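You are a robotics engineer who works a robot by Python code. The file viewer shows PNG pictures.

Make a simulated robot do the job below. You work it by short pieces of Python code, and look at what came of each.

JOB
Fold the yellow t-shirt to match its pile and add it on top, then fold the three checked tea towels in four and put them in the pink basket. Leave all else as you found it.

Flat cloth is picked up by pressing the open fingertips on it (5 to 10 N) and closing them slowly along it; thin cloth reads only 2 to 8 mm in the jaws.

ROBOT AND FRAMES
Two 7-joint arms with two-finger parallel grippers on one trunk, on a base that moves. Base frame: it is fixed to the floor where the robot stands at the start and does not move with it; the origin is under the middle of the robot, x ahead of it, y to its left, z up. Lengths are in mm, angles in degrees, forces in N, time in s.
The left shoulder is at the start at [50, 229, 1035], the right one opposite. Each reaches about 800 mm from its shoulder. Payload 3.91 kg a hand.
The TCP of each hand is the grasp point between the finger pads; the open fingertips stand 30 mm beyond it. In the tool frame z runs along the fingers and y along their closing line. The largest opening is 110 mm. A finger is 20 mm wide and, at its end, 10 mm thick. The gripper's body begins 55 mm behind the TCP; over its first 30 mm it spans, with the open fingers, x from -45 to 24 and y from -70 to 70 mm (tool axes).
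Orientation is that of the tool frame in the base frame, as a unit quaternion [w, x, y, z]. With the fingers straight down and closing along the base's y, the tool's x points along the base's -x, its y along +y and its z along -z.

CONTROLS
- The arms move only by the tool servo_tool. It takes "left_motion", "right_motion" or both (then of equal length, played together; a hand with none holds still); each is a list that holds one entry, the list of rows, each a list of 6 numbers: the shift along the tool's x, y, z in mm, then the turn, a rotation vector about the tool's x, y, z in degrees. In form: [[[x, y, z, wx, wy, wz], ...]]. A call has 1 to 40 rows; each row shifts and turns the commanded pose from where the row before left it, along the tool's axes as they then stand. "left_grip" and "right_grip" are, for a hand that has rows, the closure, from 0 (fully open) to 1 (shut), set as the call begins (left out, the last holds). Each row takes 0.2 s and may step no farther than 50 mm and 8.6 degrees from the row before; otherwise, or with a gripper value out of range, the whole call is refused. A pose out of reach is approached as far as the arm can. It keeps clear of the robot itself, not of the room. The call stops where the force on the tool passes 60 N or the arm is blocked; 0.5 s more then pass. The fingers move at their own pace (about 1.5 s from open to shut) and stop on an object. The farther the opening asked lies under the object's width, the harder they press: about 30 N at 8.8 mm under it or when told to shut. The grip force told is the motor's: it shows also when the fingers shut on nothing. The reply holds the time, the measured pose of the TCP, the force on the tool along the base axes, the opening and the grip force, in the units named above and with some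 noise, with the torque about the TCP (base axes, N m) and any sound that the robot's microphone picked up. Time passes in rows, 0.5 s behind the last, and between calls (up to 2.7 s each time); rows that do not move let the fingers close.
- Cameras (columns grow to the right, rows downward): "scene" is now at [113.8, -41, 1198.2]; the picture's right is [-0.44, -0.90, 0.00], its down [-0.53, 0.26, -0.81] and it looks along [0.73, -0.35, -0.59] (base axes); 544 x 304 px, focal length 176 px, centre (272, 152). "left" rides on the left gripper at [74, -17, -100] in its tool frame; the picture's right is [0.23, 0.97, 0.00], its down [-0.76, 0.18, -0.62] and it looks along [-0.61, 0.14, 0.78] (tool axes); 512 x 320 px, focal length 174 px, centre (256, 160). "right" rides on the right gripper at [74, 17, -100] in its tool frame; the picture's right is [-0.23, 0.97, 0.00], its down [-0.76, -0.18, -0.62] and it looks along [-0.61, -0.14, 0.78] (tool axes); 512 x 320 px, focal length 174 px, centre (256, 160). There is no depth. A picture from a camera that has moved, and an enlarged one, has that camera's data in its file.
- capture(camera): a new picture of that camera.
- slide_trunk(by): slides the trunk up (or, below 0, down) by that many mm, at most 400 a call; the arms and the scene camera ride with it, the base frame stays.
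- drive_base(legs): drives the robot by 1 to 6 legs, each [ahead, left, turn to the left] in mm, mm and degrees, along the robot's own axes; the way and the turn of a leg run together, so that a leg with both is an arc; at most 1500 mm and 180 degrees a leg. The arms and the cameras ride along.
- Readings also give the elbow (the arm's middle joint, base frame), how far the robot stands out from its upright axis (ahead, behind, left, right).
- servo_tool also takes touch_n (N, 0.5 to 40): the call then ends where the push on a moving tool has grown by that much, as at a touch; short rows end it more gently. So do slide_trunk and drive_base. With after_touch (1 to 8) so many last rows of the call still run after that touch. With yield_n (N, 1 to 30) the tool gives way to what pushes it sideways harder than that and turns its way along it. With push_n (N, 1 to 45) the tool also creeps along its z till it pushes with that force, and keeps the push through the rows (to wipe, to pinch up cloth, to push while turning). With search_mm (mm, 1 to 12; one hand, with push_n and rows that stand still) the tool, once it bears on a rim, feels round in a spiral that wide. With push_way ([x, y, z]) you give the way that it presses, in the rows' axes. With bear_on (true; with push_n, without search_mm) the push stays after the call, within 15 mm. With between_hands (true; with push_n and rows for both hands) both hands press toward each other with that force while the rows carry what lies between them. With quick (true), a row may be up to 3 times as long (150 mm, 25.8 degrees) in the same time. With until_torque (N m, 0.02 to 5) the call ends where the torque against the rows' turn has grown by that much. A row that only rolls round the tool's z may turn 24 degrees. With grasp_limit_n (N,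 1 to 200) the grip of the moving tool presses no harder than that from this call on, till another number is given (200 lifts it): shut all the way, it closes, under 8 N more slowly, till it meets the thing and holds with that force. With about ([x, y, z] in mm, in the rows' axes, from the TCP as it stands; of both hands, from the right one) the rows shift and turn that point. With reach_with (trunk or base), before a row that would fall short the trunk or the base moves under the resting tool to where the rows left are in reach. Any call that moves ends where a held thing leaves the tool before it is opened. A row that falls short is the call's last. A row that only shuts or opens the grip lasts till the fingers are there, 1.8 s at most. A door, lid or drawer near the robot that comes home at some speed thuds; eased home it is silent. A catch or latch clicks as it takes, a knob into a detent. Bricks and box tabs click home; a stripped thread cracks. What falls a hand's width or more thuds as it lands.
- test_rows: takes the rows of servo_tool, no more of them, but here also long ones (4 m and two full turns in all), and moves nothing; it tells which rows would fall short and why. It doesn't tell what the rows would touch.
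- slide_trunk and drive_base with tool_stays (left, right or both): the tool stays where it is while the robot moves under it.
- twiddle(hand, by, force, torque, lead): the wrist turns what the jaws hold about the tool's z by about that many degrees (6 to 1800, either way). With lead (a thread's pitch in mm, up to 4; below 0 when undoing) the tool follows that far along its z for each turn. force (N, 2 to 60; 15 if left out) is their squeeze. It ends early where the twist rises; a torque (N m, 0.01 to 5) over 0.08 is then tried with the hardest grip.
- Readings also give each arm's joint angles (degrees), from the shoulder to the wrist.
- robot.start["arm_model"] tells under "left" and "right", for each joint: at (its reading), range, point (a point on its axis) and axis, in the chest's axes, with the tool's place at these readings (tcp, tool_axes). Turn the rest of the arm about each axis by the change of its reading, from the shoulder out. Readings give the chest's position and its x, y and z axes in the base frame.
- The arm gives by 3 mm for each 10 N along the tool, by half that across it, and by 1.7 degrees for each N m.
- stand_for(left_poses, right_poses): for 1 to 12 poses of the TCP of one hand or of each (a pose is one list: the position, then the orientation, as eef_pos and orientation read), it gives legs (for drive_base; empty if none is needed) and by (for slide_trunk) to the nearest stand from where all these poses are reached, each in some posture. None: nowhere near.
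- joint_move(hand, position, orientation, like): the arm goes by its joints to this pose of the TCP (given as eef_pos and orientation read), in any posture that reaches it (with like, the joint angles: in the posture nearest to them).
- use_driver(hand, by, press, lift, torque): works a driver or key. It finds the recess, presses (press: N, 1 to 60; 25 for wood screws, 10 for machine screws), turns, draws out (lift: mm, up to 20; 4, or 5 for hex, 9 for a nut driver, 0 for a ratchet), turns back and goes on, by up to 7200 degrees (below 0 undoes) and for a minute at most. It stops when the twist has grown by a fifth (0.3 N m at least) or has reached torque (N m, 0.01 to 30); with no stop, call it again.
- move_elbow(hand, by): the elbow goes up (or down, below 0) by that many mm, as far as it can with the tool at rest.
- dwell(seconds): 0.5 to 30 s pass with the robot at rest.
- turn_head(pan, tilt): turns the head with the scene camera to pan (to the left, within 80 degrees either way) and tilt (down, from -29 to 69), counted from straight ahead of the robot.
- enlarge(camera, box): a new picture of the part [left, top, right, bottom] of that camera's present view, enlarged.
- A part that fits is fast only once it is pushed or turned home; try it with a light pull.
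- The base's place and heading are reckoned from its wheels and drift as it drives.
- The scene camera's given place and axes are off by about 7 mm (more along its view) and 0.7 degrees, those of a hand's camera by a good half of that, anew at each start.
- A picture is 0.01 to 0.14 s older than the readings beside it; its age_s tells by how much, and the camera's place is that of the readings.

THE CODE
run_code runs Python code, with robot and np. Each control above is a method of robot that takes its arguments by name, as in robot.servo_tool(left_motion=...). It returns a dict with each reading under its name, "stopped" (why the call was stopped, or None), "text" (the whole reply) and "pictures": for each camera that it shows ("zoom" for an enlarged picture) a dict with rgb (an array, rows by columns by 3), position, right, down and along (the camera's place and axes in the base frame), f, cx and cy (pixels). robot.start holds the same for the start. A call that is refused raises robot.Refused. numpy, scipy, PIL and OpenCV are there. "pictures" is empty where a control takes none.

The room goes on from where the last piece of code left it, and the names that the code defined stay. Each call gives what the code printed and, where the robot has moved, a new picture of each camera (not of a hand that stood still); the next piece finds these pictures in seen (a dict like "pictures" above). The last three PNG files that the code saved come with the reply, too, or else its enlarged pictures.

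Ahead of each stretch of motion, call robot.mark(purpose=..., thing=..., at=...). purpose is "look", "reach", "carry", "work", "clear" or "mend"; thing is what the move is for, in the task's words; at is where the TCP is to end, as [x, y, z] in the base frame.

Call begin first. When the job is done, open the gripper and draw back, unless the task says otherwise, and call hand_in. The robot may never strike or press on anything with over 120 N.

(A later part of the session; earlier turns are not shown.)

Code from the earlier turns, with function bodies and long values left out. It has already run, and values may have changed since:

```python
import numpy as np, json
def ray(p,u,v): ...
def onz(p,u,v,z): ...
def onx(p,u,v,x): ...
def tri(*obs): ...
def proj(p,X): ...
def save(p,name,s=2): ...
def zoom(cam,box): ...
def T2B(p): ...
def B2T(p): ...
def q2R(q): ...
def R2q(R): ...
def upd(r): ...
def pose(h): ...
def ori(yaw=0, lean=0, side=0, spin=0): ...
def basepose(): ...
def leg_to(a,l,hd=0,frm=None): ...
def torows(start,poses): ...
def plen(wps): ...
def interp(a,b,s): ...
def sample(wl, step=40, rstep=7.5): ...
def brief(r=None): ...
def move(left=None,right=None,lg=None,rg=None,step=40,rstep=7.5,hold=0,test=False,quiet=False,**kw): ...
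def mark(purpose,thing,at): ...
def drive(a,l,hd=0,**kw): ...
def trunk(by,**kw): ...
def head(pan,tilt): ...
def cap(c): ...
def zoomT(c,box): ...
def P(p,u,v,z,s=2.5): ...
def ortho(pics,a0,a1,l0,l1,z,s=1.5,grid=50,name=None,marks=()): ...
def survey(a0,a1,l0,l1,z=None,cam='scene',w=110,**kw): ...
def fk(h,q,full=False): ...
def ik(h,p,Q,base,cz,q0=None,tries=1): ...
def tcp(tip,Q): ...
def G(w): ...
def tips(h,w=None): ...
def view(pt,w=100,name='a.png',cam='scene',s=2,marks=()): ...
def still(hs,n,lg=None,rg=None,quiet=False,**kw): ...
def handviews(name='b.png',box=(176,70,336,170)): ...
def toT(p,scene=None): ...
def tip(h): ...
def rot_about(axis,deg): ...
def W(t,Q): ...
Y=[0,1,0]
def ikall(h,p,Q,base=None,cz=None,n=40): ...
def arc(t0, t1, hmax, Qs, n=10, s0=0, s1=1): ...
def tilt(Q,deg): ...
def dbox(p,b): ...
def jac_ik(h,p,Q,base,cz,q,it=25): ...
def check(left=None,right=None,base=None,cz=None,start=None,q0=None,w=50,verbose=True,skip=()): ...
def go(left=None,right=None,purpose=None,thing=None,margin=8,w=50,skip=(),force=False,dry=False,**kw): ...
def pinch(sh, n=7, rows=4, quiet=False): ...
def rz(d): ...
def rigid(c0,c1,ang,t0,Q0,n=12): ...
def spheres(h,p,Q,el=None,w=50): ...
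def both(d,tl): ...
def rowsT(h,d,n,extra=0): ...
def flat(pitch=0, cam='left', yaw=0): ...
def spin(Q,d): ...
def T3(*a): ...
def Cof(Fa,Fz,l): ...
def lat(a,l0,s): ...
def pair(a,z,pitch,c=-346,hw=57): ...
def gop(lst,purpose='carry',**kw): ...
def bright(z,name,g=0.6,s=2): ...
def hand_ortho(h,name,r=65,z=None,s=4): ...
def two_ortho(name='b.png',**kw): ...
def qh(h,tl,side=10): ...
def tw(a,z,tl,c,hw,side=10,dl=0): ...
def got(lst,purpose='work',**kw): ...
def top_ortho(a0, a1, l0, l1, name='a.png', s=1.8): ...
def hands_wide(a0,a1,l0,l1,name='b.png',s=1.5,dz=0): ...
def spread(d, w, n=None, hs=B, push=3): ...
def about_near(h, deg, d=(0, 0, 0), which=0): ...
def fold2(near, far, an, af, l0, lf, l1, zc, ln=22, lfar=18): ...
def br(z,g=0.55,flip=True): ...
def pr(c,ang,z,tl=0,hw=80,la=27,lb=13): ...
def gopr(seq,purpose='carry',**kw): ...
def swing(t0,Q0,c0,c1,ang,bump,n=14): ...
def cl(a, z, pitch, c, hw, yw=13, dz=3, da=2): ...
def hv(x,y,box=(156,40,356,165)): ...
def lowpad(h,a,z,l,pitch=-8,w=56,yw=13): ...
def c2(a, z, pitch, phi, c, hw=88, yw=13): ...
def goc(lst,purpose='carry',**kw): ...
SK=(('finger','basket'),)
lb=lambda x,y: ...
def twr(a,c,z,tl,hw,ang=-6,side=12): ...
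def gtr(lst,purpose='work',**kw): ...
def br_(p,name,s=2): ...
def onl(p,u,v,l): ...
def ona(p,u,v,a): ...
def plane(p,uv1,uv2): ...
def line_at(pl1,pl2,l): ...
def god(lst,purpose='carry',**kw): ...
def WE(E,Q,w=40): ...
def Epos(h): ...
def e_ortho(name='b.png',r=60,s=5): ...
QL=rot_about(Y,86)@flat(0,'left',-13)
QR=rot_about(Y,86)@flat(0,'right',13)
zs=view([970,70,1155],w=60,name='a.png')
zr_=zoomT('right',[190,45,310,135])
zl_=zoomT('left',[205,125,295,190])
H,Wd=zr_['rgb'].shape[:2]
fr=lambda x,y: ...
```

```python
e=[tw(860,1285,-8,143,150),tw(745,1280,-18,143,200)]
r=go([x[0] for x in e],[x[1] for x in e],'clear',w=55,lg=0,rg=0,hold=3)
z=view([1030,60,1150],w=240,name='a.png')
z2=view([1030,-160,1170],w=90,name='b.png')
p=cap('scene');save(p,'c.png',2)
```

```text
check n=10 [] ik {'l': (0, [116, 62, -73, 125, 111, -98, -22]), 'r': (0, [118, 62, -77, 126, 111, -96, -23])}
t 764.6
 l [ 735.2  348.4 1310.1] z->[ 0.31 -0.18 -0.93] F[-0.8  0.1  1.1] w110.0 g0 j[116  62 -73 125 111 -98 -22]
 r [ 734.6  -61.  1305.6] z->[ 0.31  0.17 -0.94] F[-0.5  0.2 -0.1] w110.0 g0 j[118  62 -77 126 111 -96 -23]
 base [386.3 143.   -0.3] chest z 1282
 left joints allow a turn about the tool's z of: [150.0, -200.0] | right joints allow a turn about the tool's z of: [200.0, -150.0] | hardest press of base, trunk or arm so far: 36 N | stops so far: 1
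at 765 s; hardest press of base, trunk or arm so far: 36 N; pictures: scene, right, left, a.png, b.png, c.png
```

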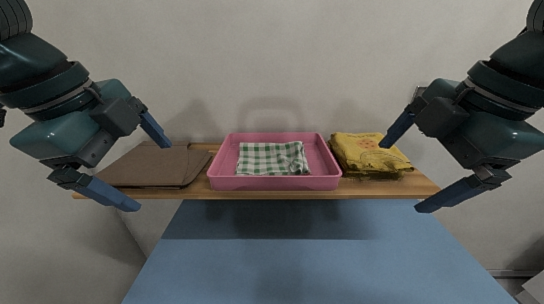

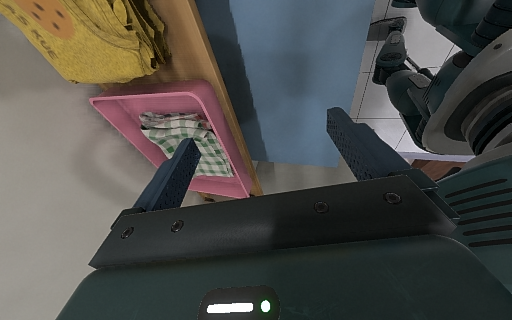

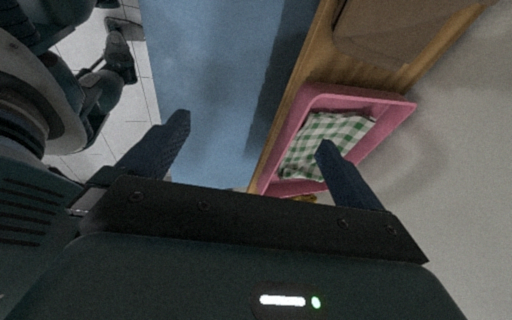

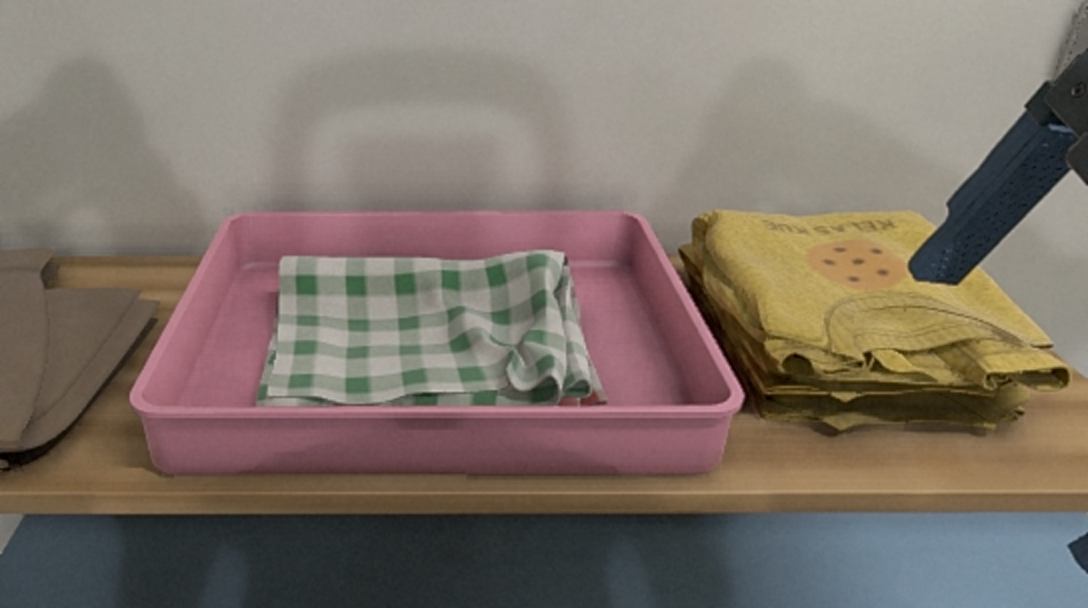

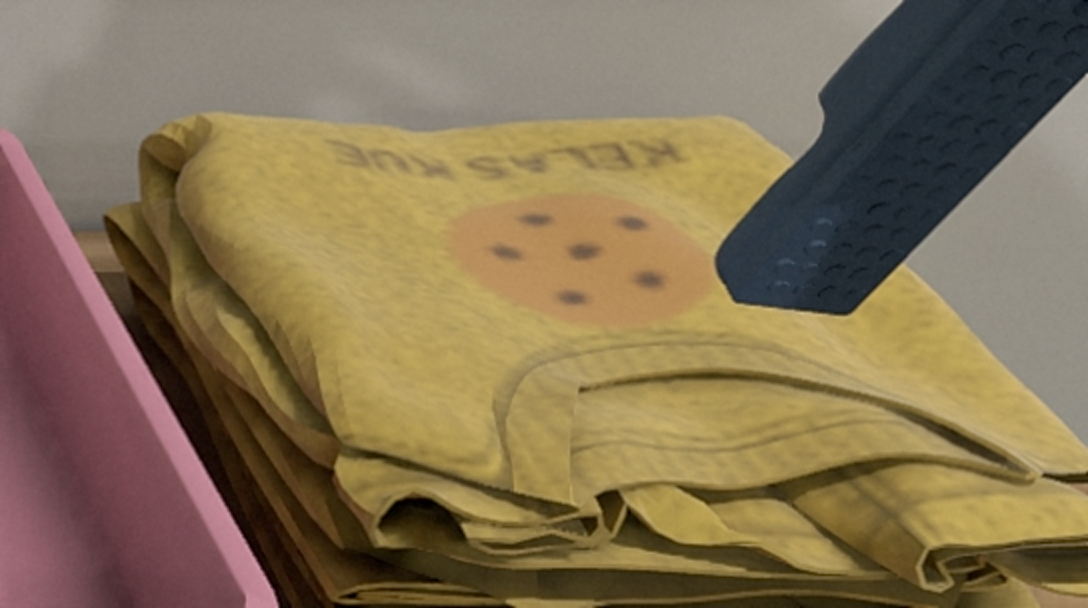

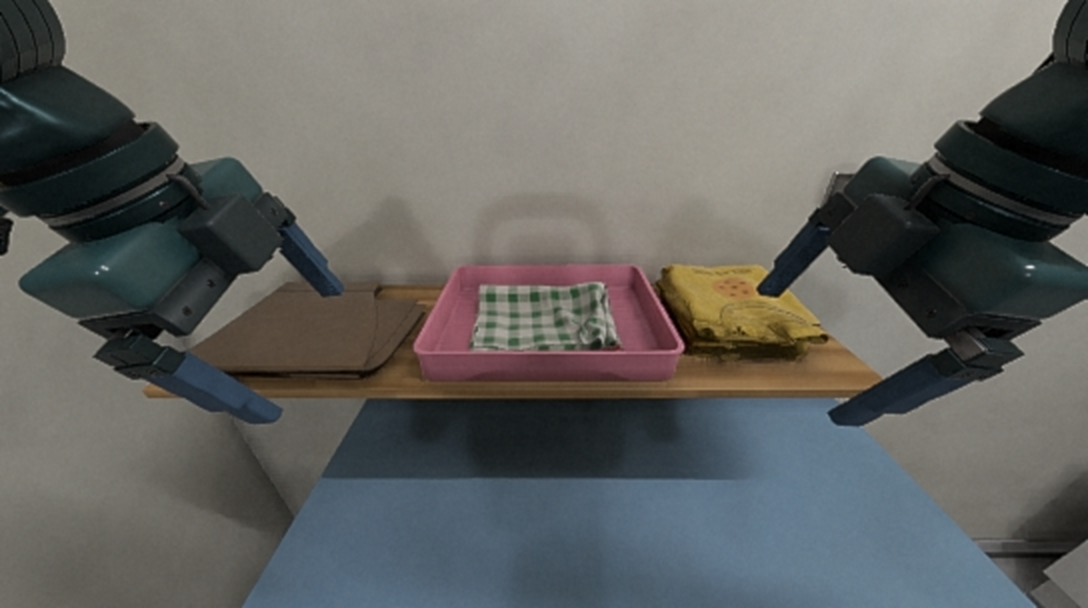

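Request:
hand_in()

```text
Handed in.
```

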